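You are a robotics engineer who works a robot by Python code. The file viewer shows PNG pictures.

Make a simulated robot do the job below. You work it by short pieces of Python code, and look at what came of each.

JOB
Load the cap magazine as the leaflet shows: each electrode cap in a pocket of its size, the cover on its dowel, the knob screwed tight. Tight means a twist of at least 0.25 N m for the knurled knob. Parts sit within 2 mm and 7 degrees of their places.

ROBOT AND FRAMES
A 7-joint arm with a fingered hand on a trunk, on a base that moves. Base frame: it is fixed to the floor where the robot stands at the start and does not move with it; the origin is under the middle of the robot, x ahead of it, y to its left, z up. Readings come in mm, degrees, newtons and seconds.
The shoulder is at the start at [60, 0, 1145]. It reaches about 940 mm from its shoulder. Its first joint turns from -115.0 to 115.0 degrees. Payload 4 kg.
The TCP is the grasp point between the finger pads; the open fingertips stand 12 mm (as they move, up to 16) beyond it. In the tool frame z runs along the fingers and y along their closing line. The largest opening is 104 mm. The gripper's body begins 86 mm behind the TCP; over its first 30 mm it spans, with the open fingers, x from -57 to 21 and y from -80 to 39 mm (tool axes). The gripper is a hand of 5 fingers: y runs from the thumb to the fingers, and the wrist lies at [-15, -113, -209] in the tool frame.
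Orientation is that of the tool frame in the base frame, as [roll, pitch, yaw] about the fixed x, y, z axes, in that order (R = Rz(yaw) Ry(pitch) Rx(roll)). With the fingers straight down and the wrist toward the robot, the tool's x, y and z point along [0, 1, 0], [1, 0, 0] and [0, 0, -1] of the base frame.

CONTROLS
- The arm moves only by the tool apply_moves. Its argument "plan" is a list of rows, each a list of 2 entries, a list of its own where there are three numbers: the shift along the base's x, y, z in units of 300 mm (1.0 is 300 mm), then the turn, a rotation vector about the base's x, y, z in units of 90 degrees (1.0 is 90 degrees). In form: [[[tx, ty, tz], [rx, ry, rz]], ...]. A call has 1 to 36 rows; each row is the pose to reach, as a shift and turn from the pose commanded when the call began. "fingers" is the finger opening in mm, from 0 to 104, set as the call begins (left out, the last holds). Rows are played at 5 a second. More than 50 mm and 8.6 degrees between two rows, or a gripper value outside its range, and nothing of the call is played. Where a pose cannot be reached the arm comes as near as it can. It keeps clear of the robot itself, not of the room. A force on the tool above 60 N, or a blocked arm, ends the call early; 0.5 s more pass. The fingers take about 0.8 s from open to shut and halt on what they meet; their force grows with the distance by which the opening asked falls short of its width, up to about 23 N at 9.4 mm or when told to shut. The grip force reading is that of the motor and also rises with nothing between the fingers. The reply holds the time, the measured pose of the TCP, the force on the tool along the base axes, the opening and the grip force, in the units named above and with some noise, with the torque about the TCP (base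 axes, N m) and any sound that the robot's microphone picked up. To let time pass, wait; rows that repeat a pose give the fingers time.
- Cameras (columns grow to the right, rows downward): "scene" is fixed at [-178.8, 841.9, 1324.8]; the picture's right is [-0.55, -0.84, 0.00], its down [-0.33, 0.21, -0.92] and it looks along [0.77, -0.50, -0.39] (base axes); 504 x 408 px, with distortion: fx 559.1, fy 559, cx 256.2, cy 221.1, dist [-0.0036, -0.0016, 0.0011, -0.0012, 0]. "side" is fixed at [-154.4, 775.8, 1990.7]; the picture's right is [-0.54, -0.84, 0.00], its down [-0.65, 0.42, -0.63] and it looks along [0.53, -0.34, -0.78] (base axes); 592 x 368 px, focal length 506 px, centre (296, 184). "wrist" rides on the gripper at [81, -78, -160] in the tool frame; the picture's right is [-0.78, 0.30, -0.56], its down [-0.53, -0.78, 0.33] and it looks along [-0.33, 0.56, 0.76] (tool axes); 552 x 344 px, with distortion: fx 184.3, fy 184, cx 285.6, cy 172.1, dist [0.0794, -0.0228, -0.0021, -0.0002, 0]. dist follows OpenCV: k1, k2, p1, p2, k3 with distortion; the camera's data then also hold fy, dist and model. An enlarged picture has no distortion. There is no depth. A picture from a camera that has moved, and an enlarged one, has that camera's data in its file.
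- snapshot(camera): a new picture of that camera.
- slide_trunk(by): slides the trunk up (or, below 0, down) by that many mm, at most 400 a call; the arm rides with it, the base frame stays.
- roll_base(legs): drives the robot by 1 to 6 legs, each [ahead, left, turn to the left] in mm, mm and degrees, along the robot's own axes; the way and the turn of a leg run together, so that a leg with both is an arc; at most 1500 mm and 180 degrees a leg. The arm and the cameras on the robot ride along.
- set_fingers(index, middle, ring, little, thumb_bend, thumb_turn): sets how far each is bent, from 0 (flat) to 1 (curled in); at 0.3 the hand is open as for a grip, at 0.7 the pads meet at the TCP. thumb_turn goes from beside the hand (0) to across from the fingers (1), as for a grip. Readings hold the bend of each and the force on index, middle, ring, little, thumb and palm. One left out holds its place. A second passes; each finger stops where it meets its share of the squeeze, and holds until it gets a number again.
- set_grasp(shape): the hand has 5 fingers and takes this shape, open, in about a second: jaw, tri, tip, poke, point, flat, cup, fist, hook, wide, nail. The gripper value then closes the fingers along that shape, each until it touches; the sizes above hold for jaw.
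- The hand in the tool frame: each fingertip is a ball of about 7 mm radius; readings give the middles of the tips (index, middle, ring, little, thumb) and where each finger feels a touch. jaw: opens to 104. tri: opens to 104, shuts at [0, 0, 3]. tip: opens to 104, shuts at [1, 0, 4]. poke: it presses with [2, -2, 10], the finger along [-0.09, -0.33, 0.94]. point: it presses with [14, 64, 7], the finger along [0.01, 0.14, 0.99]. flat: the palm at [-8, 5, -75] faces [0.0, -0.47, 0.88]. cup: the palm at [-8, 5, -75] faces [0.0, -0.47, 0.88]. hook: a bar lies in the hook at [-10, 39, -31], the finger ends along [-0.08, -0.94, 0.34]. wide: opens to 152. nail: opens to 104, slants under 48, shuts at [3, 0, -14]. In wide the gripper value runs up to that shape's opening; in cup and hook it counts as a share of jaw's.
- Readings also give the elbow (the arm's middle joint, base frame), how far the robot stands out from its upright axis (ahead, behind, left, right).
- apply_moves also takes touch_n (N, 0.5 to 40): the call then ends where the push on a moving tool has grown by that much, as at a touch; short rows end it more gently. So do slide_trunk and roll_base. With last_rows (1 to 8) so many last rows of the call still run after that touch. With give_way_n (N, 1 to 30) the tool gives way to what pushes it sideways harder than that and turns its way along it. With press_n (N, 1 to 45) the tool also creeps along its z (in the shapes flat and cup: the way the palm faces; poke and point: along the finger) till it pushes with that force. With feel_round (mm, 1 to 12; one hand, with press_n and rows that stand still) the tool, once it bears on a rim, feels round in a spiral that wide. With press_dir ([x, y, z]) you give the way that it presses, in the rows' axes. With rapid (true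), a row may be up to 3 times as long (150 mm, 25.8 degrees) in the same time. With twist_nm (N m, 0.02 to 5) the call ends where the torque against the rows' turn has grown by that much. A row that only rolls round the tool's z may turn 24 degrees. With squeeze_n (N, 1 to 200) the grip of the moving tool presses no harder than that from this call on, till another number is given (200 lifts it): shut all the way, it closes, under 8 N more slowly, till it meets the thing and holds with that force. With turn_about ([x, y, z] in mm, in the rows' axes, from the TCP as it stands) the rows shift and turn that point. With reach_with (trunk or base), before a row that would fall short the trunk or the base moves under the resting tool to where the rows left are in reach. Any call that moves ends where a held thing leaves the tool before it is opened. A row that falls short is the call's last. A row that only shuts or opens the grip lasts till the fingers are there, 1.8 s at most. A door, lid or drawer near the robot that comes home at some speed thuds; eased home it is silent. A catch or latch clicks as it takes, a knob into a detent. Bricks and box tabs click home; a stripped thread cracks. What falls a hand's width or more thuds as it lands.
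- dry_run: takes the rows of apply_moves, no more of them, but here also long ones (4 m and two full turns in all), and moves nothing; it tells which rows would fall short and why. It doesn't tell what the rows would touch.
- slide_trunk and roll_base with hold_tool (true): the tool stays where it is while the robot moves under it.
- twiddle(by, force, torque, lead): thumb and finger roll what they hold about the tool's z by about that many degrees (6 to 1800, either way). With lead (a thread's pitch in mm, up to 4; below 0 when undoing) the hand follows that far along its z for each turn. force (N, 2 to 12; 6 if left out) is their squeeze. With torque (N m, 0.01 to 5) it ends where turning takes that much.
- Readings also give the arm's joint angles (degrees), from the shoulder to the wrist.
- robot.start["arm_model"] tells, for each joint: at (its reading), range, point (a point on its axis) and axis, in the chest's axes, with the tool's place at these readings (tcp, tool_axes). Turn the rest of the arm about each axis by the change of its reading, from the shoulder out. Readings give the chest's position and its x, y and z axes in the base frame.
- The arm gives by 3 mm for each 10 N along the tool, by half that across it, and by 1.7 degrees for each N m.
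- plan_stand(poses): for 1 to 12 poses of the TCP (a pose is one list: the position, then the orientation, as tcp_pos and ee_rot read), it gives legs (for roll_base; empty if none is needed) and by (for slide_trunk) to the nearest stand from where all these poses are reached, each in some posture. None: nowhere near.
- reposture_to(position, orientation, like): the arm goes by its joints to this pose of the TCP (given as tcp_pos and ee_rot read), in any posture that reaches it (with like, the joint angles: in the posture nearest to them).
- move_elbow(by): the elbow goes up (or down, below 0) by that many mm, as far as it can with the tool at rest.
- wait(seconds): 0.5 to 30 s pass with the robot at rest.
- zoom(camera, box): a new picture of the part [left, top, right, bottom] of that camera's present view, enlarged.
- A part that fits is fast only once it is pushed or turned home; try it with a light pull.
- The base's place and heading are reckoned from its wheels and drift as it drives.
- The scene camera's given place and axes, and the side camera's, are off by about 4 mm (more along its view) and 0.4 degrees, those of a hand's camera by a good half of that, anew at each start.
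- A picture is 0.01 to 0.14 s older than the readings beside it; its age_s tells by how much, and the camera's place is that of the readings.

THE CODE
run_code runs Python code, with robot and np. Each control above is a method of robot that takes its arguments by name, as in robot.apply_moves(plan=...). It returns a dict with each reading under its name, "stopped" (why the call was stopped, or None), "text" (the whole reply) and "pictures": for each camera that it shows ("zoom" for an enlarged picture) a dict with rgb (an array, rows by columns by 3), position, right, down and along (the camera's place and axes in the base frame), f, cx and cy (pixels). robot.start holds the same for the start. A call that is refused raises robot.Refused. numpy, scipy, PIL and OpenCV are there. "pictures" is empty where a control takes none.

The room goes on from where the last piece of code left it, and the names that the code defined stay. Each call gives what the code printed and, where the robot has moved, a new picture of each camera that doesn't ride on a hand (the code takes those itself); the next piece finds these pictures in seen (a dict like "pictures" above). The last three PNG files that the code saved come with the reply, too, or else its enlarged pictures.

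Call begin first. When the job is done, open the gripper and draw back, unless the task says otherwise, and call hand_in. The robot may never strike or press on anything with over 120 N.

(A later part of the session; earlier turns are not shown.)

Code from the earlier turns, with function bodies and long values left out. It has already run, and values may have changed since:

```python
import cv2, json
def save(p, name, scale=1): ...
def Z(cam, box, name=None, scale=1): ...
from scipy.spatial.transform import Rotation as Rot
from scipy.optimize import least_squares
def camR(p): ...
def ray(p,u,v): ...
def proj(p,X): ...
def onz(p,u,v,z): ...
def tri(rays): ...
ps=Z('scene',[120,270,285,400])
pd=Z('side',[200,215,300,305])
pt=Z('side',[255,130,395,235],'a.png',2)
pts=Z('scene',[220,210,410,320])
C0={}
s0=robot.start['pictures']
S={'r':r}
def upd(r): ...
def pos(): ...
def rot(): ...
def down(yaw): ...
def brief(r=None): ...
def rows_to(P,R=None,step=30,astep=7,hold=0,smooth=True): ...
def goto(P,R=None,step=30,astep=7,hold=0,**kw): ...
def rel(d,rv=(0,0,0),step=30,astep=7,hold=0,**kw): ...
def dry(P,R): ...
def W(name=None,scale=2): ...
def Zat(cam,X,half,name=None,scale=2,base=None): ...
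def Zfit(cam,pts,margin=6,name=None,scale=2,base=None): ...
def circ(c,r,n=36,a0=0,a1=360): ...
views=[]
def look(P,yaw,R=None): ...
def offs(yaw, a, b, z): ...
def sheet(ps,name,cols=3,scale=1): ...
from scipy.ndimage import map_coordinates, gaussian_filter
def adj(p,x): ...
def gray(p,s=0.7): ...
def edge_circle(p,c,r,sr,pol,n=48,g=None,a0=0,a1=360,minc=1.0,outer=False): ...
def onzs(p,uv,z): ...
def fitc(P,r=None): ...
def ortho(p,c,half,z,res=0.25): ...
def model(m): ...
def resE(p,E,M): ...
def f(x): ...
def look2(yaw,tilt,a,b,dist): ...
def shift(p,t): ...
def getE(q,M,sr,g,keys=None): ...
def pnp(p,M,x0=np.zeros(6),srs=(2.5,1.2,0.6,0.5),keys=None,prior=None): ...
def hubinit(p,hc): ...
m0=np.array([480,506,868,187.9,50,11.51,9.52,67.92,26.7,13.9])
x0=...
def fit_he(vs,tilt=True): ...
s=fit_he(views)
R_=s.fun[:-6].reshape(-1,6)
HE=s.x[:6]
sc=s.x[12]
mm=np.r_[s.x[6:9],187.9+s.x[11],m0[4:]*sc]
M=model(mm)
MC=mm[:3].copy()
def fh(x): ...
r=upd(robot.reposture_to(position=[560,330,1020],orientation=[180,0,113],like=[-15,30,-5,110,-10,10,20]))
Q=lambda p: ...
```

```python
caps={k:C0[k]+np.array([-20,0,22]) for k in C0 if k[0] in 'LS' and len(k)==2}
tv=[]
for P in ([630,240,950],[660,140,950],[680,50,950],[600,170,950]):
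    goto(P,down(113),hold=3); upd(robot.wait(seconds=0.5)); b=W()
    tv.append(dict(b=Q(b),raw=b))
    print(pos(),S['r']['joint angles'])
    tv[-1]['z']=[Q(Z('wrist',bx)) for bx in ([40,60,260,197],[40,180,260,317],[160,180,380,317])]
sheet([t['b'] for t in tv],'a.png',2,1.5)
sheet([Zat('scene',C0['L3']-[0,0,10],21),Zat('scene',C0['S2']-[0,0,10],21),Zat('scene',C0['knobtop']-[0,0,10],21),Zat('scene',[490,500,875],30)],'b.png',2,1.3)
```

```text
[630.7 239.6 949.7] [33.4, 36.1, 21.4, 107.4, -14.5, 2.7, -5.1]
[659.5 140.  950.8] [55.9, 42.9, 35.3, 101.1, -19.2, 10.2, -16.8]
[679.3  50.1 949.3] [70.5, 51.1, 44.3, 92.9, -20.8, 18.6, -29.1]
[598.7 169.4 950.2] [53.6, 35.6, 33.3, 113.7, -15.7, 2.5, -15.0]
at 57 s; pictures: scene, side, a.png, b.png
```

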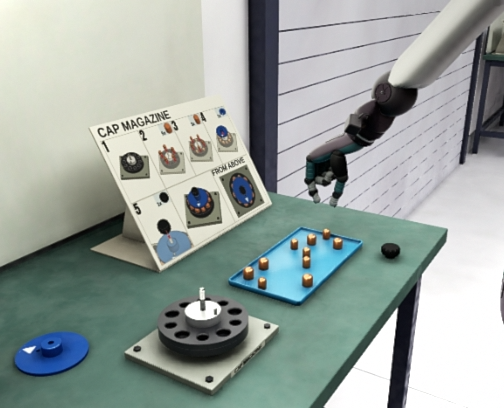

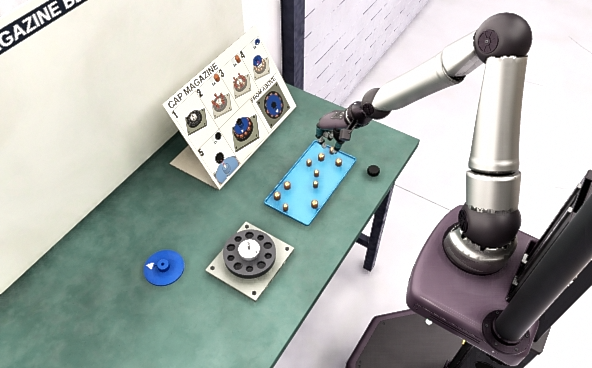

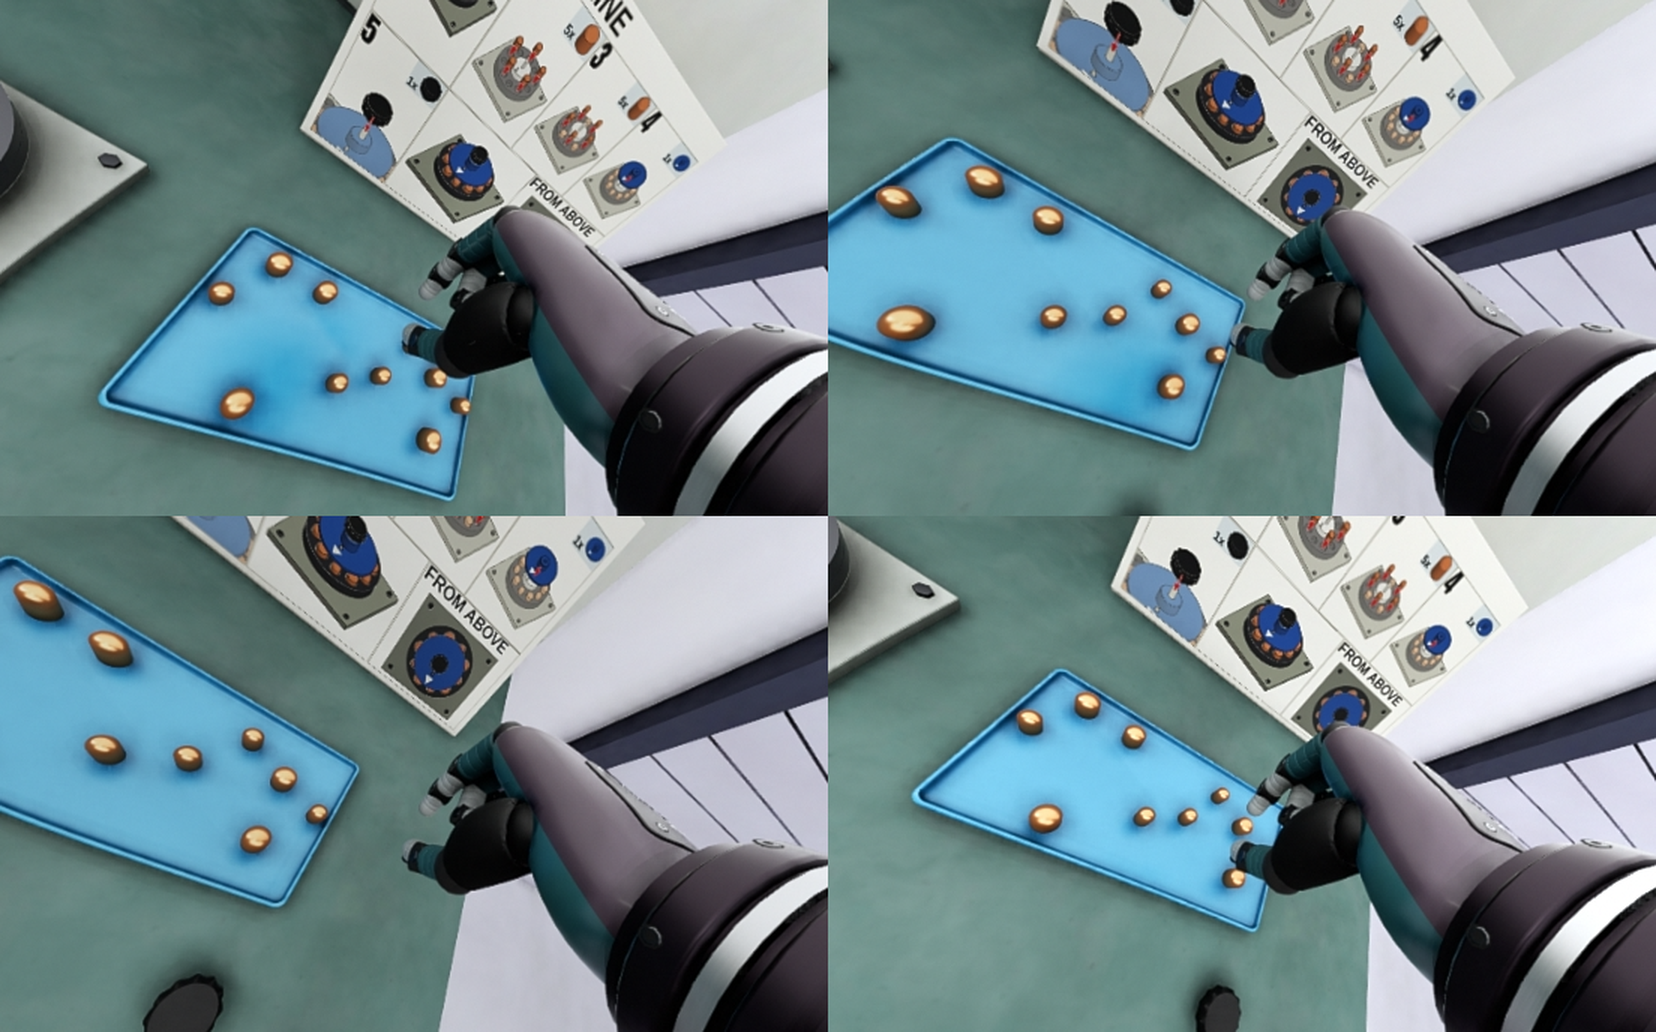

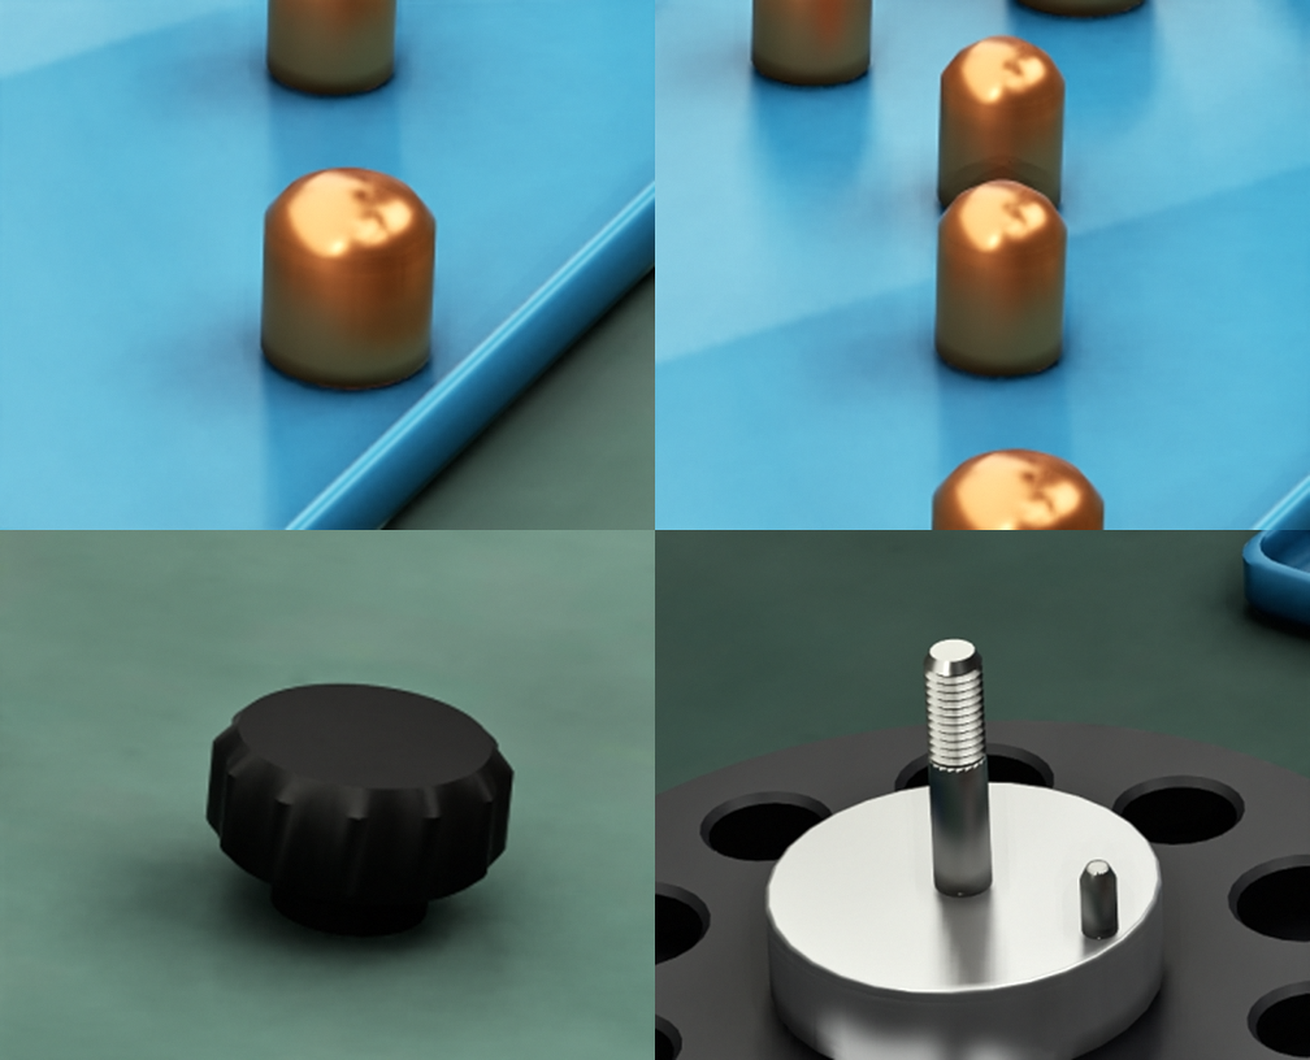

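```python
from scipy.spatial import ConvexHull
from skimage import measure
```

```text
Traceback (most recent call last):
  File "code18", line 3, in <module>
    from skimage import measure
ModuleNotFoundError: No module named 'skimage'
at 57 s; pictures: none, as the robot has not moved
```

```python
def copper(p,s=0.8):
    a=gaussian_filter(np.asarray(p['rgb'],float),(s,s,0)); return (a[...,0]-a[...,2])/(a[...,0]+a[...,2]+30)
def blobs(p,th=0.0,minA=150,up=3):
    c=cv2.resize(copper(p).astype(np.float32),None,fx=up,fy=up,interpolation=cv2.INTER_CUBIC)
    cs=cv2.findContours((c>th).astype(np.uint8),cv2.RETR_EXTERNAL,cv2.CHAIN_APPROX_NONE)[0]; out=[]
    H,Wd=c.shape
    for cn in cs:
        A=cv2.contourArea(cn)
        if A<minA*up*up: continue
        q=cn[:,0].astype(float); edge=q.min()<2 or q[:,0].max()>Wd-3 or q[:,1].max()>H-3
        sol_=A/cv2.contourArea(cv2.convexHull(cn)); mo=cv2.moments(cn)
        out.append(dict(pts=(q+0.5)/up-0.5,c=(np.array([mo['m10'],mo['m01']])/mo['m00']+0.5)/up-0.5,A=A/up/up,edge=edge,sol=sol_))
    return out
AN=np.linspace(0,2*np.pi,48,endpoint=False)
def cap_pts(base,prof,axis=None):
    P=np.concatenate([np.c_[r*np.cos(AN),r*np.sin(AN),np.full(len(AN),z)] for z,r in prof])
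    if axis is not None: P=Rot.from_rotvec([axis[0],axis[1],0],degrees=True).apply(P)
    return P+base
def sil_res(p,pts,P):
    eq=ConvexHull(proj(p,P)).equations
    return (pts@eq[:,:2].T+eq[:,2]).max(1)*np.linalg.norm(P.mean(0)-p['position'])/p['f']
def prof(r,h1,h2,r2,H,r3): return [(0,r),(h1,r),(h2,r2),(H,r3)]
obs=[]
for ti,t in enumerate(tv):
    for z in t['z']:
        for b in blobs(z):
            if b['edge'] or b['sol']<0.975: continue
            X=onzs(z,b['c'],835)[0]; k=min(caps,key=lambda k:np.linalg.norm(caps[k][:2]-X[:2])); d=np.linalg.norm(caps[k][:2]-X[:2])
            if d<22: obs.append((k,z,b['pts'][::6],ti)); 
print([(o[0],o[3]) for o in obs])
names=sorted(caps)
def f(x):
    out=[]
    for k,z,pts,ti in obs:
        i=names.index(k); pr=x[21:27] if k[0]=='L' else x[27:33]
        out.append(sil_res(z,pts,cap_pts([x[2*i],x[2*i+1],x[20]]+(x[33+3*ti:36+3*ti]),prof(*pr))))
    return np.concatenate(out+[x[33:]*3,(x[21:33]-x0[21:33])*0.3])
x0=np.r_[np.concatenate([caps[k][:2] for k in names]),822,9.5,17,20,7.5,22,4,7.5,17,20,6,22,3,np.zeros(12)]
s=least_squares(f,x0,loss='soft_l1',f_scale=0.3,max_nfev=30)
print(s.x[20:33],s.x[33:].reshape(-1,3),np.median(abs(s.fun)))
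for i,k in enumerate(names): caps[k]=np.r_[s.x[2*i:2*i+2],s.x[20]]; print(k,caps[k])
```

```text
[('L1', 0), ('L3', 0), ('S2', 0), ('S3', 0), ('S1', 0), ('L2', 0), ('L5', 0), ('S5', 0), ('S2', 0), ('L4', 0), ('S3', 0), ('L2', 0), ('L2', 1), ('L1', 1), ('L5', 1), ('L4', 1), ('S3', 1), ('S2', 1), ('S4', 1), ('L5', 1), ('S5', 1), ('L4', 1), ('S3', 1), ('S4', 1), ('L4', 2), ('S3', 2), ('S2', 2), ('S4', 2), ('L2', 2), ('L5', 2), ('S5', 2), ('L5', 2), ('S5', 2), ('L2', 3), ('S1', 3), ('L1', 3), ('S3', 3), ('S2', 3), ('L3', 3), ('L4', 3), ('S3', 3), ('S2', 3), ('S4', 3)]
[828.98   9.37  14.63  18.78   6.33  22.23   3.53   7.24  14.81  19.83   4.41  22.15   2.4 ] [[-0.51  1.14  0.73]
 [ 0.93 -0.42 -0.07]
 [-1.31 -0.39 -2.05]
 [ 0.15  0.36  0.06]] 0.20112114246107066
L1 [611.62 336.45 828.98]
L2 [627.76 291.68 828.98]
L3 [528.47 263.23 828.98]
L4 [663.14 145.19 828.98]
L5 [616.82 113.17 828.98]
S1 [564.66 338.44 828.98]
S2 [585.62 220.28 828.98]
S3 [618.54 194.13 828.98]
S4 [664.72 189.29 828.98]
S5 [666.29 101.86 828.98]
at 57 s; pictures: none, as the robot has not moved
```

```python
PL=prof(9.4,16,19.3,6.8,22,3.6); PS=prof(7.4,16,19.5,5,22,2.6)
FX={}
for cam,zm,zt in (('scene',ps,pts if isinstance(pts,dict) else None,),('side',pd,pt)):
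    pass
ps=Z('scene',[150,280,255,365]); pd=Z('side',[215,228,285,281]); pts_=Z('scene',[235,215,350,305]); pt=Z('side',[262,140,360,220])
cal={}
for cam,zm,zt in (('scene',ps,pts_),('side',pd,pt)):
    x0=np.r_[camR(zm)@(MC-np.array([494.2,501.5,843])),0,0,0]
    bl=[b for b in blobs(zt) if not b['edge'] and b['sol']>0.97]; ob=[]
    for b in bl:
        k=min(caps,key=lambda k:np.linalg.norm(proj(zt,C0[k]-[0,0,9])[0]-b['c'])); ob.append((k,b['pts'][::4]))
    print(cam,[o[0] for o in ob])
    x=x0
    def fc(x): 
        q=adj(zt,x); return np.concatenate([sil_res(q,pp,cap_pts(caps[k],PL if k[0]=='L' else PS)) for k,pp in ob])
    g=gray(zm); keys=[0,1,2,3,7,8,9]
    for sr in (3,2,1.2,0.8):
        E=getE(adj(zm,x),M,sr,g,[k for k in M if k!='disc'])
        s=least_squares(lambda x:np.r_[resE(adj(zm,x),E,M),fc(x)*0.5],x,loss='soft_l1',f_scale=0.3); x=s.x
    print(x,np.median(abs(resE(adj(zm,x),E,M))),np.median(abs(fc(x)))); FX[cam]=x; cal[cam]=(zm,zt,E,ob)
def draw(p,curves,col=(255,0,0),scale=2,img=None):
    im=cv2.resize(np.asarray(p['rgb']).astype(np.uint8),None,fx=scale,fy=scale,interpolation=cv2.INTER_CUBIC) if img is None else img
    for P in curves:
        for u,v in proj(p,P): cv2.circle(im,(int(round((u+0.5)*scale-0.5)),int(round((v+0.5)*scale-0.5))),1,col,-1)
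    return im
sheet([draw(adj(cal[c][0],FX[c]),[circ(*M[k]) for k in M]) for c in cal],'a.png',2,0.8)
sheet([draw(adj(cal[c][1],FX[c]),[cap_pts(caps[k],PL if k[0]=='L' else PS)[::3] for k in caps]) for c in cal],'b.png',2,0.8)
```

```text
scene ['S1', 'L3', 'L1', 'L2', 'S4', 'L5', 'L4', 'S5']
[-4.22  3.81  8.99  0.83  0.52  0.33] 0.2546157762986283 0.48330985249369346
side ['S1', 'L3', 'L1', 'L2', 'S2', 'S3', 'S4', 'L5', 'L4']
[-3.3  -0.42 -9.41 -0.09  0.39  0.4 ] 0.08352979740453303 0.3659691986179439
at 57 s; pictures: a.png, b.png
```

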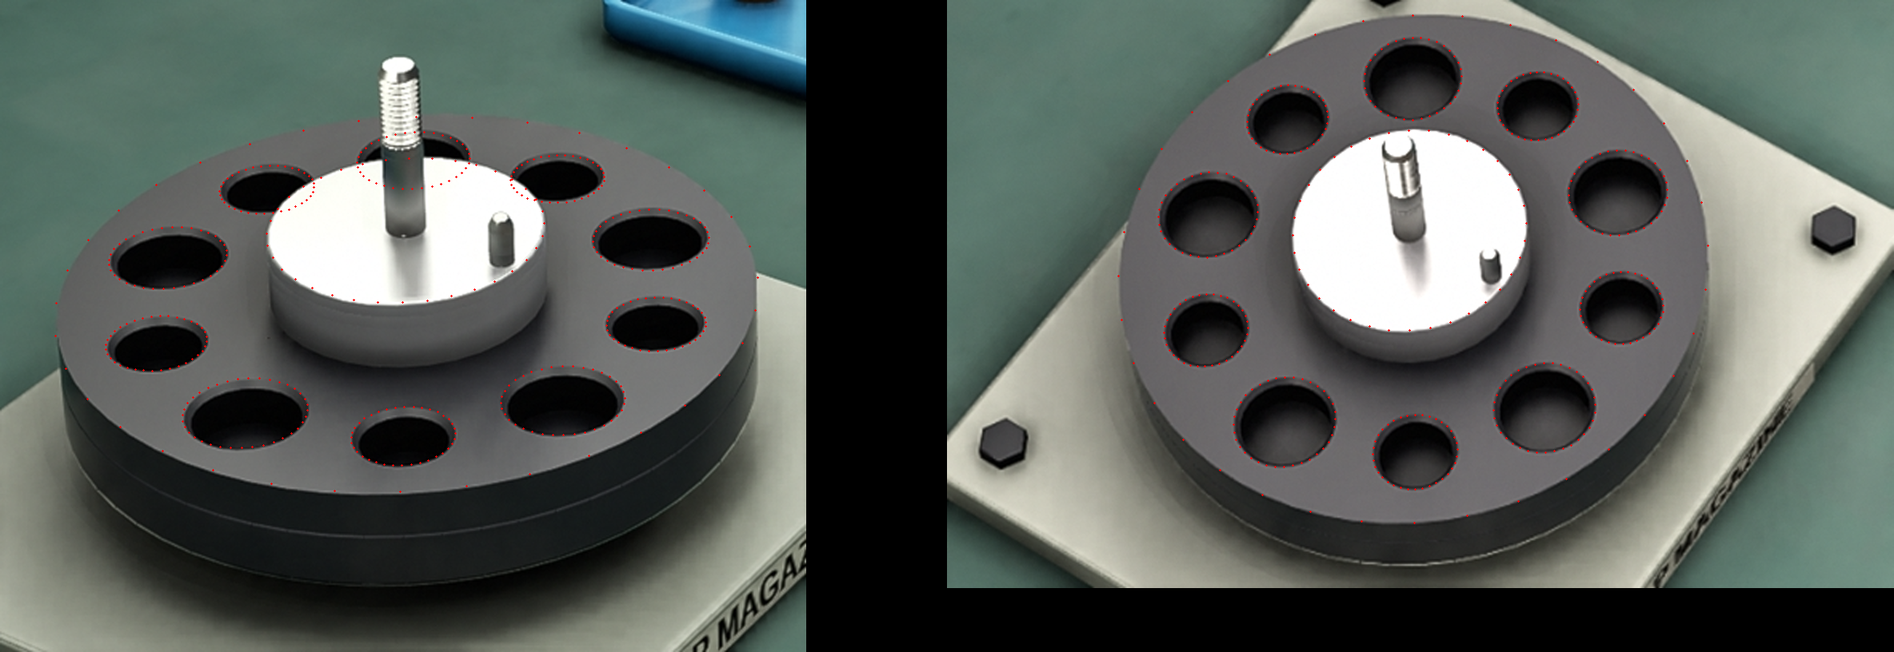

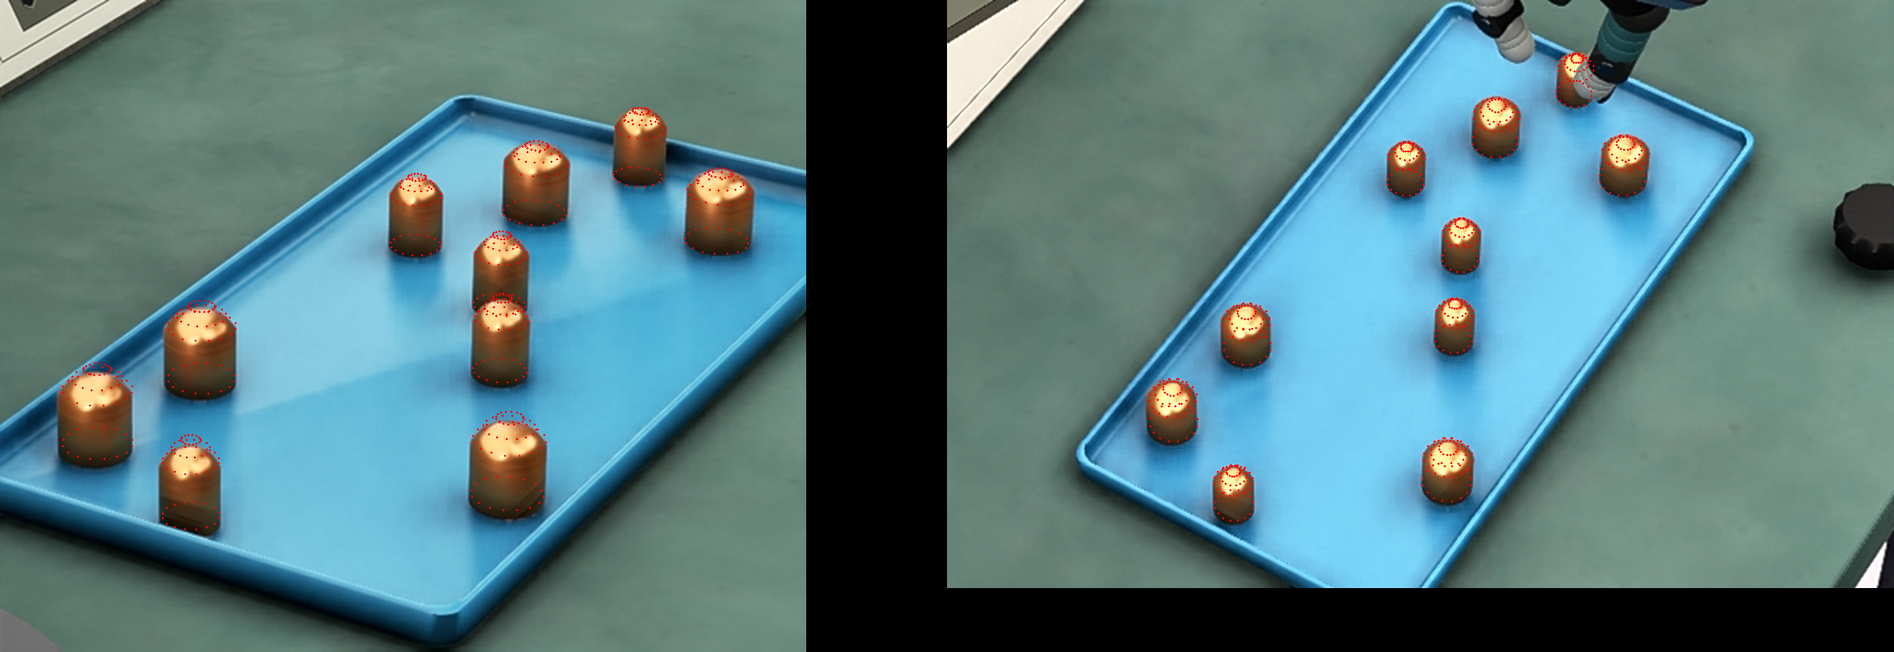

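```python
def fine(P,R,tol=0.4,n=3,**kw):
    for i in range(n):
        upd(robot.wait(seconds=0.5))
        d=np.array(P)-pos(); rv=(R*rot().inv()).as_rotvec(degrees=True)
        if np.linalg.norm(d)<tol and np.linalg.norm(rv)<0.35: break
        rel(d,rv,hold=2,**kw)
goto([578,282,900],down(113),hold=1,fingers=24)
goto([578,282,852],down(113),hold=2); fine([578,282,852],down(113)); brief(); print(S['r']['fingertips'])
r=rel([0,0,-20],step=1,touch_n=2); brief(); print(r['text'])
r=upd(robot.wait(seconds=0.6)); brief()
a=Zat('scene',C0['L3']+[30,20,0],40); b=Q(Zat('wrist',pos(),50))
sheet([a,b],'a.png',2,1.5)
rel([0,0,15],hold=1); brief()
```

```text
t 63.4 pos [576.8, 281.0, 851.9] rot [-179.8, -0.1, 112.9] F [-0.4, 0.2, 0.0] T [0.02, 0.02, 0.03] w 24.2 gf 0.1 ff [0.0, 0.0, 0.1, 0.0, 0.0, 0.0] stop None
[[0.0, 18.7, 4.7], [-9.2, -4.1, -46.9], [-24.9, -6.6, -55.0], [-36.8, -8.1, -61.8], [0.7, -19.9, 3.8]]
STOP stopped in row 20: the force on the tool changed by as much as was asked; the commanded pose now lies on the row's line, as far along as the tool got
t 67.9 pos [576.9, 280.3, 836.3] rot [-179.8, 0.0, 112.6] F [0.1, 0.5, 0.2] T [0.0, 0.02, 0.03] w 25.4 gf 0.0 ff [0.3, 0.0, 0.0, 0.0, 0.0, 0.0] stop stopped in row 20: the force on the tool changed by as much as was asked; the commanded pose now lies on the row's line, as far along as the tool got
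time_s: 67.9
tcp_pos: [576.9, 280.3, 836.3]
ee_rot: [-179.8, 0.0, 112.6]
contact_force: [0.1, 0.5, 0.2]
torque: [0.0, 0.02, 0.03]
grip_width: 25.4
gripper_force: 0.0
shape: tip
bend: [0.6, 0.93, 0.95, 0.96, 0.6, 1.0]
finger forces: [0.3, 0.0, 0.0, 0.0, 0.0, 0.0]
fingertips: [[0.0, 18.7, 4.7], [-9.2, -4.1, -46.9], [-24.9, -6.6, -55.0], [-36.8, -8.1, -61.8], [0.2, -19.4, 2.9]]
joint angles: [16.3, 48.5, 8.5, 113.5, -3.3, -17.9, -8.6]
elbow: [379.9, 162.1, 1374.5]
joints allow a turn about the tool's z of: [40.0, -210.0]
trunk travel left (down, up): [-725.0, 265.0]
robot x, y, heading: [60.4, 105.1, 23.5]
stands out: [586.0, 276.0, 276.0, 276.0]
chest position: [65.9, 107.2, 1144.1]
chest axes: [[0.9178, 0.397, -0.0016], [-0.397, 0.9178, -0.0003], [0.0013, 0.0009, 1.0]]
stopped in row 20: the force on the tool changed by as much as was asked; the commanded pose now lies on the row's line, as far along as the tool got
t 68.5 pos [576.9, 280.4, 836.4] rot [-179.9, -0.1, 112.8] F [-0.7, -0.8, 0.4] T [0.01, 0.01, 0.0] w 25.9 gf 0.1 ff [0.1, 0.0, 0.1, 0.0, 0.1, 0.0] stop None
t 69.2 pos [577.1, 280.6, 852.0] rot [-179.7, -0.1, 112.7] F [0.7, 1.1, 0.4] T [0.01, 0.01, 0.0] w 25.9 gf 0.0 ff [0.0, 0.0, 0.0, 0.0, 0.0, 0.0] stop None
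at 69 s; pictures: scene, side, a.png
```

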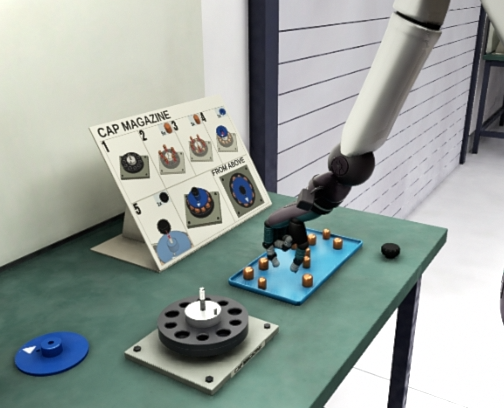

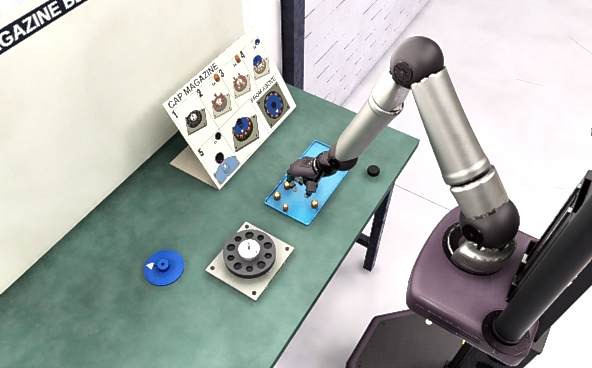

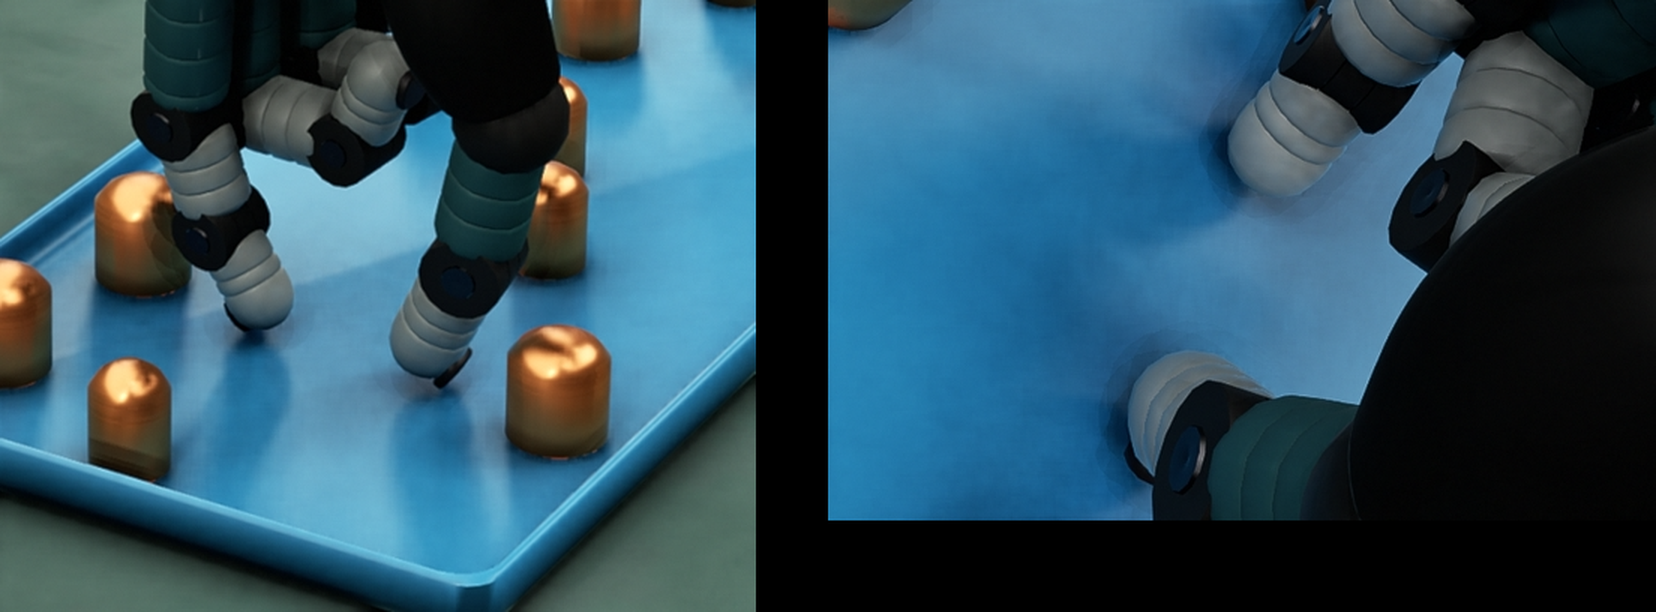

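```python
def tips():
    return pos()+rot().apply(np.array(S['r']['fingertips']))
def ball(p,c,r=7,n=40):
    d=c-p['position']; d/=np.linalg.norm(d); a=np.cross(d,[0,0,1.]); a/=np.linalg.norm(a); b=np.cross(d,a)
    t=np.linspace(0,2*np.pi,n,endpoint=False); return c+r*(np.outer(np.cos(t),a)+np.outer(np.sin(t),b))
def Zs(X,half=21,cam='scene'):
    b=adj(s0[cam],FX[cam]); return adj(Zat(cam,X,half,base=b),FX[cam])
def Zw(X,half=46):
    b=Q(W()); return Q(Zat('wrist',X,half,base=b))
upd(robot.wait(seconds=0.5)); T=tips(); print(S['r']['fingertips'])
a=Zs(pos(),30); b=Zw(pos())
sheet([draw(q,[ball(q,T[0]),ball(q,T[4])]) for q in (a,b)],'a.png',2,0.8)
# joint refit of fixed cameras, floor height and profile
def f(x):
    out=[]
    for ci,cam in enumerate(cal):
        zm,zt,E,ob=cal[cam]; xc=x[6*ci:6*ci+6]
        out.append(resE(adj(zm,xc),{k:e for k,e in E.items() if cam=='side' or k not in (4,5,6)},M))
        q=adj(zt,xc)
        for k,pp in ob:
            i=names.index(k); pr=x[13:19] if k[0]=='L' else x[19:25]
            out.append(0.7*sil_res(q,pp,cap_pts([x[25+2*i],x[26+2*i],x[12]],prof(*pr))))
    out.append((x[25:]-x0[25:])*2); out.append((x[13:25]-x0[13:25])*0.3)
    return np.concatenate(out)
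x0=np.r_[FX['scene'],FX['side'],826,9.5,16,19.3,6.8,22,3.6,7.5,16,19.5,5,22,2.6,np.concatenate([caps[k][:2] for k in names])]
s=least_squares(f,x0,loss='soft_l1',f_scale=0.3,max_nfev=25); print(s.x[:12],s.x[12:25],(s.x-x0)[25:].reshape(-1,2),np.median(abs(s.fun)))
```

```text
[[0.0, 18.7, 4.7], [-9.2, -4.1, -46.9], [-24.9, -6.6, -55.0], [-36.8, -8.1, -61.8], [-0.2, -20.0, 3.2]]
[ -0.53  -7.41   6.34   0.09   0.32   0.51   2.82 -18.61 -10.42  -0.88   0.15   0.51] [824.54   9.4   16.41  19.27   7.13  21.4    3.37   7.32  16.63  19.59   5.3   21.65   2.26] [[ 0.5   0.9 ]
 [ 0.46  0.54]
 [-0.37 -0.04]
 [-0.03 -0.15]
 [-0.21 -0.5 ]
 [ 0.3   0.12]
 [-0.06 -0.15]
 [-0.03 -0.17]
 [ 0.16  0.07]
 [ 0.09 -0.63]] 0.1047352285649926
at 70 s; pictures: scene, side, a.png
```

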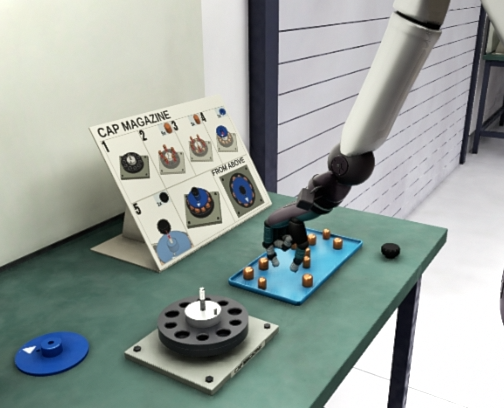

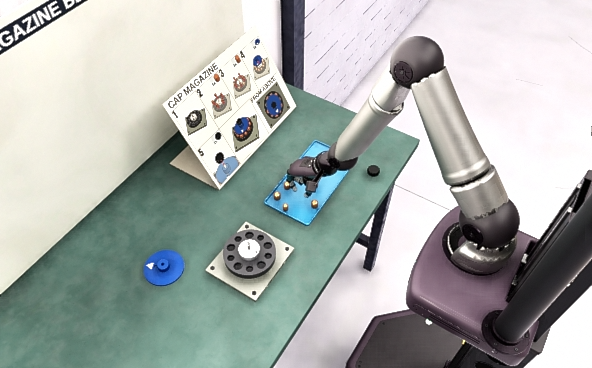

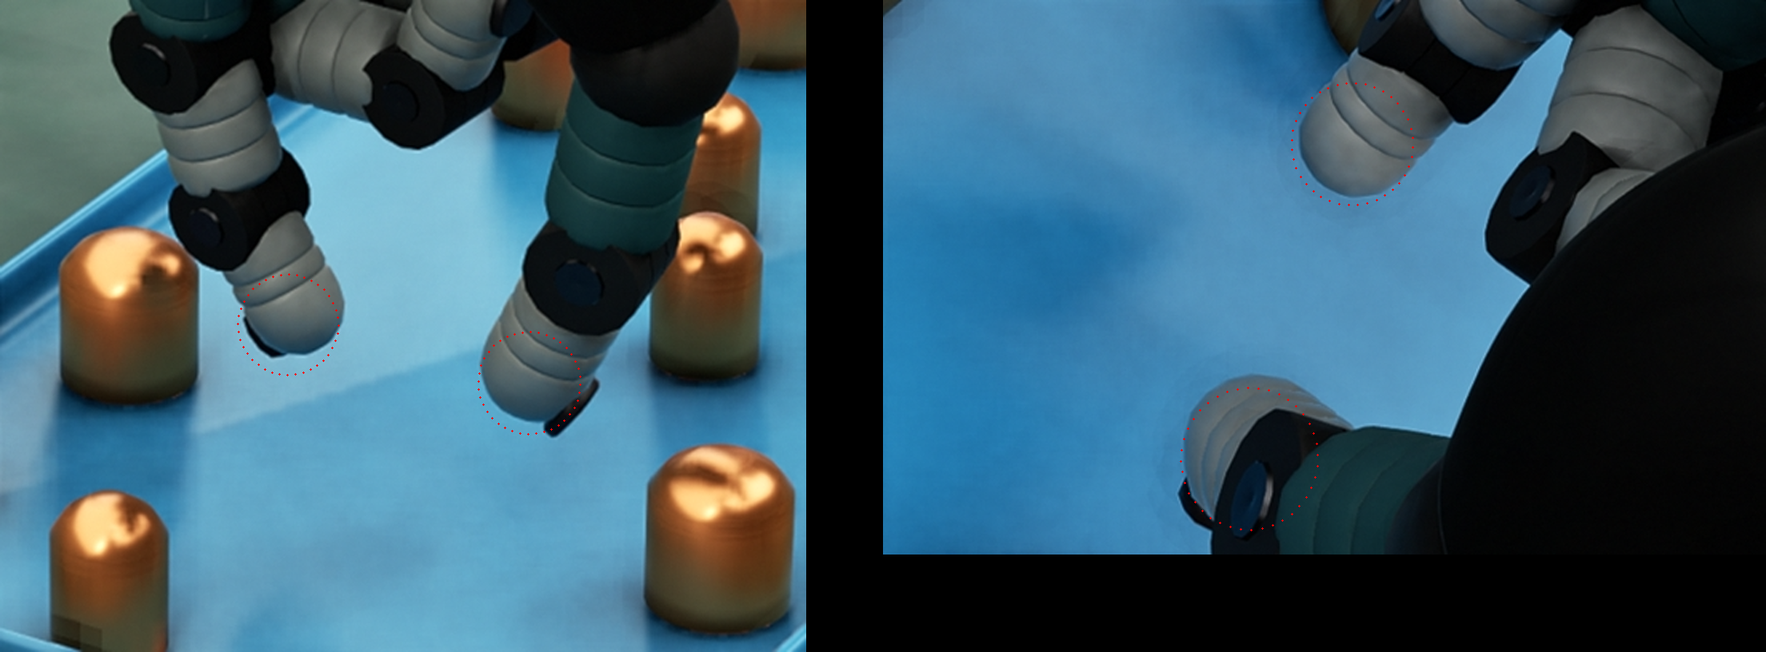

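```python
FX['scene']=s.x[:6].copy(); FX['side']=s.x[6:12].copy(); FLOOR=824.6
PL=prof(*s.x[13:19]); PS=prof(*s.x[19:25])
for i,k in enumerate(names): caps[k]=np.r_[s.x[25+2*i:27+2*i],FLOOR]
a=adj(cal['scene'][1],FX['scene']); b=adj(cal['side'][1],FX['side'])
trayB=tri([ray(a,447/1.6,609/1.6),ray(b,(1395-947)/1.6,598/1.6)])
trayD=tri([ray(a,463/1.6,98/1.6),ray(b,(1456-947)/1.6,5/1.6)]); print(trayD)
zr=trayD[0][2]
TR=np.array([onz(b,(1079-947)/1.6,458/1.6,zr),onz(a,447/1.6,611/1.6,zr),onz(b,(1752-947)/1.6,140/1.6,zr),trayD[0]]); print(TR)
def segd(p,a,b):
    t=np.clip((p-a)@(b-a)/((b-a)@(b-a)),0,1); return np.linalg.norm(p-a-t*(b-a))
left=set(names)
def clear_pick(k,yaw):
    y=np.array([np.sin(np.radians(yaw)),-np.cos(np.radians(yaw))]); c=caps[k][:2]; r=9.5 if k[0]=='L' else 7.5
    dc=min([segd(caps[o][:2],c-y*(r+18),c+y*(r+18))-9-(9.5 if o[0]=='L' else 7.5) for o in left if o!=k]+[99])
    dr=min(segd(c+sg*y*(r+12),TR[i,:2],TR[(i+1)%4,:2]) for sg in(1,-1) for i in range(4))-7
    return round(dc,1),round(dr,1)
for k in names: print(k,caps[k],[(y,)+tuple(map(float,clear_pick(k,y))) for y in (60,80,100,113,130,150,170)])
def fitcap(views_,k,base0,free='xy',th=0.05,tilt0=(0,0),zprior=None):
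    pr=PL if k[0]=='L' else PS; ob=[]
    for q in views_:
        bl=blobs(q,th); c=proj(q,np.array(base0)+[0,0,11])[0]
        if not bl: continue
        b=min(bl,key=lambda b:np.linalg.norm(b['c']-c)); ob.append((q,b['pts'][::5]))
    def un(x):
        if free=='xy': return np.r_[x[:2],base0[2]],tilt0
        if free=='xyz': return x[:3],tilt0
        return x[:3],x[3:5]
    def fn(x):
        b,t=un(x); P=cap_pts(b,pr,t); o=[sil_res(q,pp,P) for q,pp in ob]
        if zprior: o.append([(b[2]-base0[2])/zprior])
        return np.concatenate(o)
    x=np.r_[base0,tilt0][:{'xy':2,'xyz':3,'all':5}[free]]
    for fs in (1.0,0.3,0.15): s_=least_squares(fn,x,loss='cauchy',f_scale=fs); x=s_.x
    b,t=un(x); return np.array(b),np.array(t),np.median(abs(s_.fun)),ob
def showcap(ob,k,b,t=(0,0),extra=[]):
    pr=PL if k[0]=='L' else PS; ims=[]
    for q,pp in ob:
        im=draw(q,[cap_pts(b,pr,t)[::2]]); im=draw(q,extra,(255,255,0),img=im)
        for u,v in pp: cv2.circle(im,(int(2*u+0.5),int(2*v+0.5)),1,(0,255,0),-1)
        ims.append(im)
    return ims
rel([0,0,25])
k='L3'; yaw=150
goto(caps[k]+[0,0,52],down(yaw),hold=2,fingers=32); upd(robot.wait(seconds=0.5)); brief(); print(S['r']['fingertips'])
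q=Zw(caps[k]+[0,0,15]); b,t,e,ob=fitcap([q],k,caps[k],th=0.0); print(b,b-caps[k],e)
sheet(showcap(ob,k,b),'a.png',1)
```

```text
(array([730.32, 119.36, 831.45]), [np.float64(0.8304859216241643), np.float64(0.8304859216240909)])
[[613.8  378.64 831.45]
 [482.83 317.91 831.45]
 [598.53  59.51 831.45]
 [730.32 119.36 831.45]]
L1 [612.12 337.35 824.6 ] [(60, 10.0, -1.1), (80, 3.9, -6.3), (100, 4.5, -4.6), (113, 8.4, -4.0), (130, 15.7, -4.8), (150, 18.2, -6.0), (170, 9.1, -0.6)]
L2 [628.22 292.22 824.6 ] [(60, 13.8, 2.7), (80, 23.2, -2.5), (100, 28.7, -5.6), (113, 29.3, -6.2), (130, 26.4, -5.4), (150, 18.2, -2.2), (170, 9.1, 3.2)]
L3 [528.09 263.18 824.6 ] [(60, 28.1, -0.7), (80, 32.4, -5.9), (100, 40.2, -5.1), (113, 46.2, -4.4), (130, 43.3, -5.3), (150, 40.0, -5.5), (170, 41.5, -0.1)]
L4 [663.1  145.05 824.6 ] [(60, 19.8, 26.7), (80, 23.4, 26.0), (100, 15.2, 22.9), (113, 11.8, 22.3), (130, 10.9, 23.1), (150, 7.2, 26.3), (170, 1.0, 26.4)]
L5 [616.61 112.67 824.6 ] [(60, 9.6, 16.4), (80, 7.2, 13.4), (100, 11.4, 10.4), (113, 11.8, 9.7), (130, 10.9, 10.5), (150, 15.3, 13.8), (170, 23.6, 16.2)]
S1 [564.96 338.56 824.6 ] [(60, 9.1, -6.9), (80, 3.8, -2.3), (100, 4.3, 3.8), (113, 7.7, 8.2), (130, 14.3, 3.7), (150, 22.9, -2.4), (170, 28.2, -6.8)]
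S2 [585.55 220.13 824.6 ] [(60, 0.8, 35.4), (80, 6.6, 30.6), (100, 15.1, 27.9), (113, 20.5, 27.3), (130, 24.7, 28.0), (150, 25.1, 31.0), (170, 20.5, 35.9)]
S3 [618.51 193.96 824.6 ] [(60, 0.8, 53.0), (80, 4.8, 48.3), (100, 6.6, 45.5), (113, 10.6, 44.9), (130, 17.6, 45.6), (150, 25.1, 48.6), (170, 20.5, 53.4)]
S4 [664.88 189.36 824.6 ] [(60, 9.1, 12.6), (80, 4.8, 7.9), (100, 6.6, 5.1), (113, 10.6, 4.5), (130, 14.6, 5.2), (150, 6.3, 8.2), (170, 0.9, 13.0)]
S5 [666.39 101.23 824.6 ] [(60, 9.2, -1.1), (80, 7.1, -5.9), (100, 10.8, -1.9), (113, 15.4, 2.4), (130, 17.2, -2.3), (150, 8.5, -5.6), (170, 1.7, -0.8)]
t 72.6 pos [529.6, 261.8, 877.4] rot [179.9, 0.3, 150.1] F [-1.4, 0.3, -0.8] T [-0.02, 0.01, 0.0] w 33.4 gf 0.2 ff [0.0, 0.0, 0.1, 0.1, 0.0, 0.0] stop None
[[-0.2, 22.4, 3.9], [-9.2, -4.1, -46.9], [-24.9, -6.6, -55.0], [-36.8, -8.1, -61.8], [-0.5, -22.5, 1.5]]
[529.6  263.34 824.6 ] [1.51 0.16 0.  ] 0.1902309130753828
at 73 s; pictures: scene, side, a.png
```

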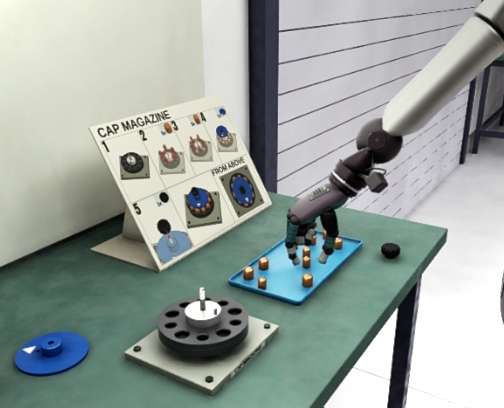

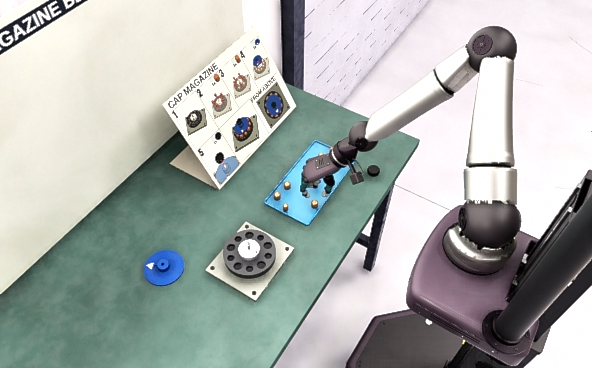

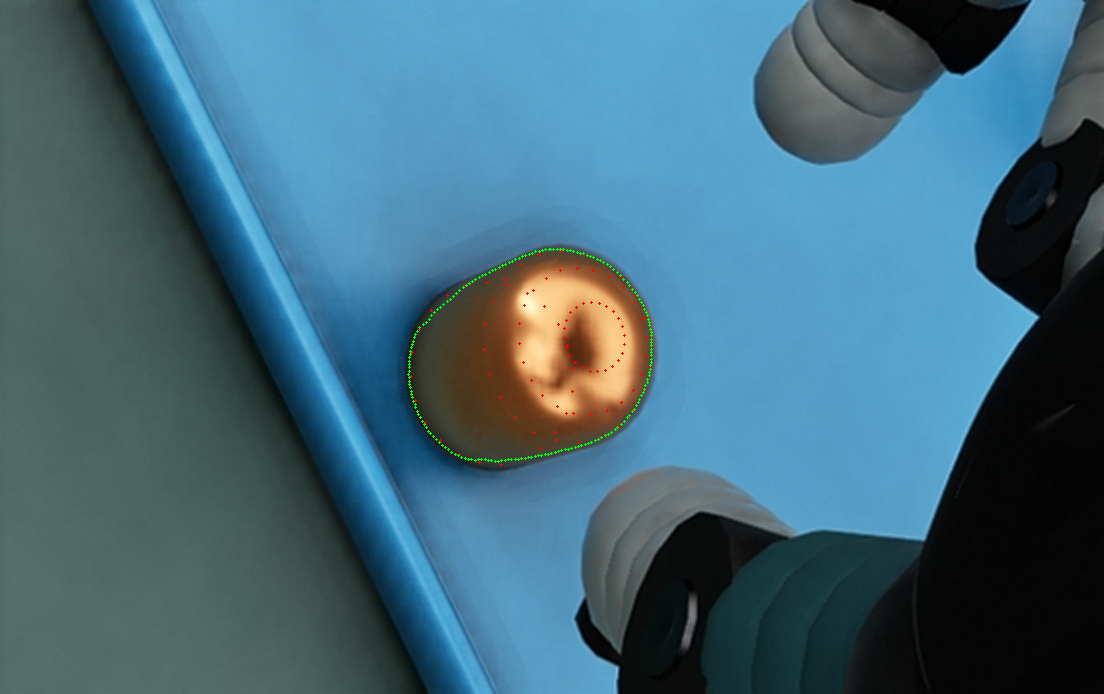

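```python
def sil_edges(p,P,sr_mm,n=90,minc=3,img=None):
    uv=proj(p,P); h=ConvexHull(uv); V=uv[h.vertices]; V=np.r_[V,V[:1]]
    L=np.r_[0,np.cumsum(np.linalg.norm(np.diff(V,axis=0),axis=1))]; ss=np.linspace(0,L[-1],n,endpoint=False)
    C=np.c_[np.interp(ss,L,V[:,0]),np.interp(ss,L,V[:,1])]; T=np.roll(C,-1,0)-np.roll(C,1,0); N=np.c_[T[:,1],-T[:,0]]; N/=np.linalg.norm(N,axis=1)[:,None]
    if ((C-C.mean(0))*N).sum()<0: N=-N
    sr=sr_mm*p['f']/np.linalg.norm(P.mean(0)-p['position']); ts=np.linspace(-sr,sr,41)
    im=gaussian_filter(np.asarray(p['rgb'],float),(0.8,0.8,0)) if img is None else img; out=[]
    for c,nn in zip(C,N):
        q=c+ts[:,None]*nn
        if q.min()<2 or q[:,0].max()>im.shape[1]-3 or q[:,1].max()>im.shape[0]-3: continue
        v=np.stack([map_coordinates(im[...,j],[q[:,1],q[:,0]],order=3,prefilter=False) for j in range(im.shape[2])],1)
        d=np.linalg.norm(np.gradient(v,axis=0),axis=1)/(ts[1]-ts[0]); j=int(np.argmax(d))
        if j in(0,40) or d[j]<minc: continue
        den=d[j-1]-2*d[j]+d[j+1]; t=j+(0.5*(d[j-1]-d[j+1])/den if den else 0)
        out.append(c+np.interp(t,np.arange(41),ts)*nn)
    return np.array(out).reshape(-1,2)
for kk in ('L2','L1','L4','S2','S4','S1'):
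    q2=Zs(caps[kk]+[0,0,11],21); pr=np.array(PL if kk[0]=='L' else PS).ravel()[1:][[0,1,3,4,5,6]]
    b2,_,_,_=fitcap([q2],kk,caps[kk],th=-0.1)
    e=sil_edges(q2,cap_pts(b2,prof(*pr)),1.2)
    s_=least_squares(lambda x:np.r_[sil_res(q2,e,cap_pts([x[0],x[1],FLOOR],prof(*x[2:]))),(x[2:]-pr)*0.2],np.r_[b2[:2],pr],loss='cauchy',f_scale=0.1); print(kk,s_.x[:2]-caps[kk][:2],s_.x[2:],np.median(abs(s_.fun)).round(3))
pr=np.array(PL).ravel()[1:][[0,1,3,4,5,6]]
e=sil_edges(q,cap_pts(b,PL),1.2)
s_=least_squares(lambda x:np.r_[sil_res(q,e,cap_pts([x[0],x[1],FLOOR],prof(*x[2:]))),(x[2:]-pr)*0.2],np.r_[b[:2],pr],loss='cauchy',f_scale=0.1); print(s_.x,np.median(abs(s_.fun)).round(3))
# pocket radial profiles seen from the side camera
q3=Zs(M[9][0],25,'side'); q4=Zs(M[0][0],21)
sheet([draw(q3,[circ(M[0][0]-[0,0,1.5],10.1),circ(M[0][0]-[0,0,9],10.1),circ(M[9][0]-[0,0,1.5],8.1)]),draw(q4,[circ(M[0][0]-[0,0,1.5],10.1),circ(M[9][0]-[0,0,1.5],8.1)])],'a.png',2,0.8)
```

```text
L2 [-2.5   1.58] [ 9.99 17.38 20.41  7.51 21.4   3.37] 0.035
L1 [-2.62  1.55] [ 9.98 17.46 20.48  7.4  21.4   3.37] 0.03
L4 [-3.06  1.31] [ 9.   17.56 19.27  7.13 22.69  3.52] 0.046
S2 [-2.59  2.11] [ 7.94 17.11 20.28  6.38 22.8   2.62] 0.027
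S4 [-12.4   15.66] [ 7.96 16.99 19.49  5.16 21.64  2.76] 0.552
S1 [-0.45  0.31] [ 8.01 15.87 18.96  6.05 21.5   2.3 ] 0.013
[529.54 263.33  10.06  16.15  19.27   7.13  21.4    3.37] 0.031
at 73 s; pictures: a.png
```

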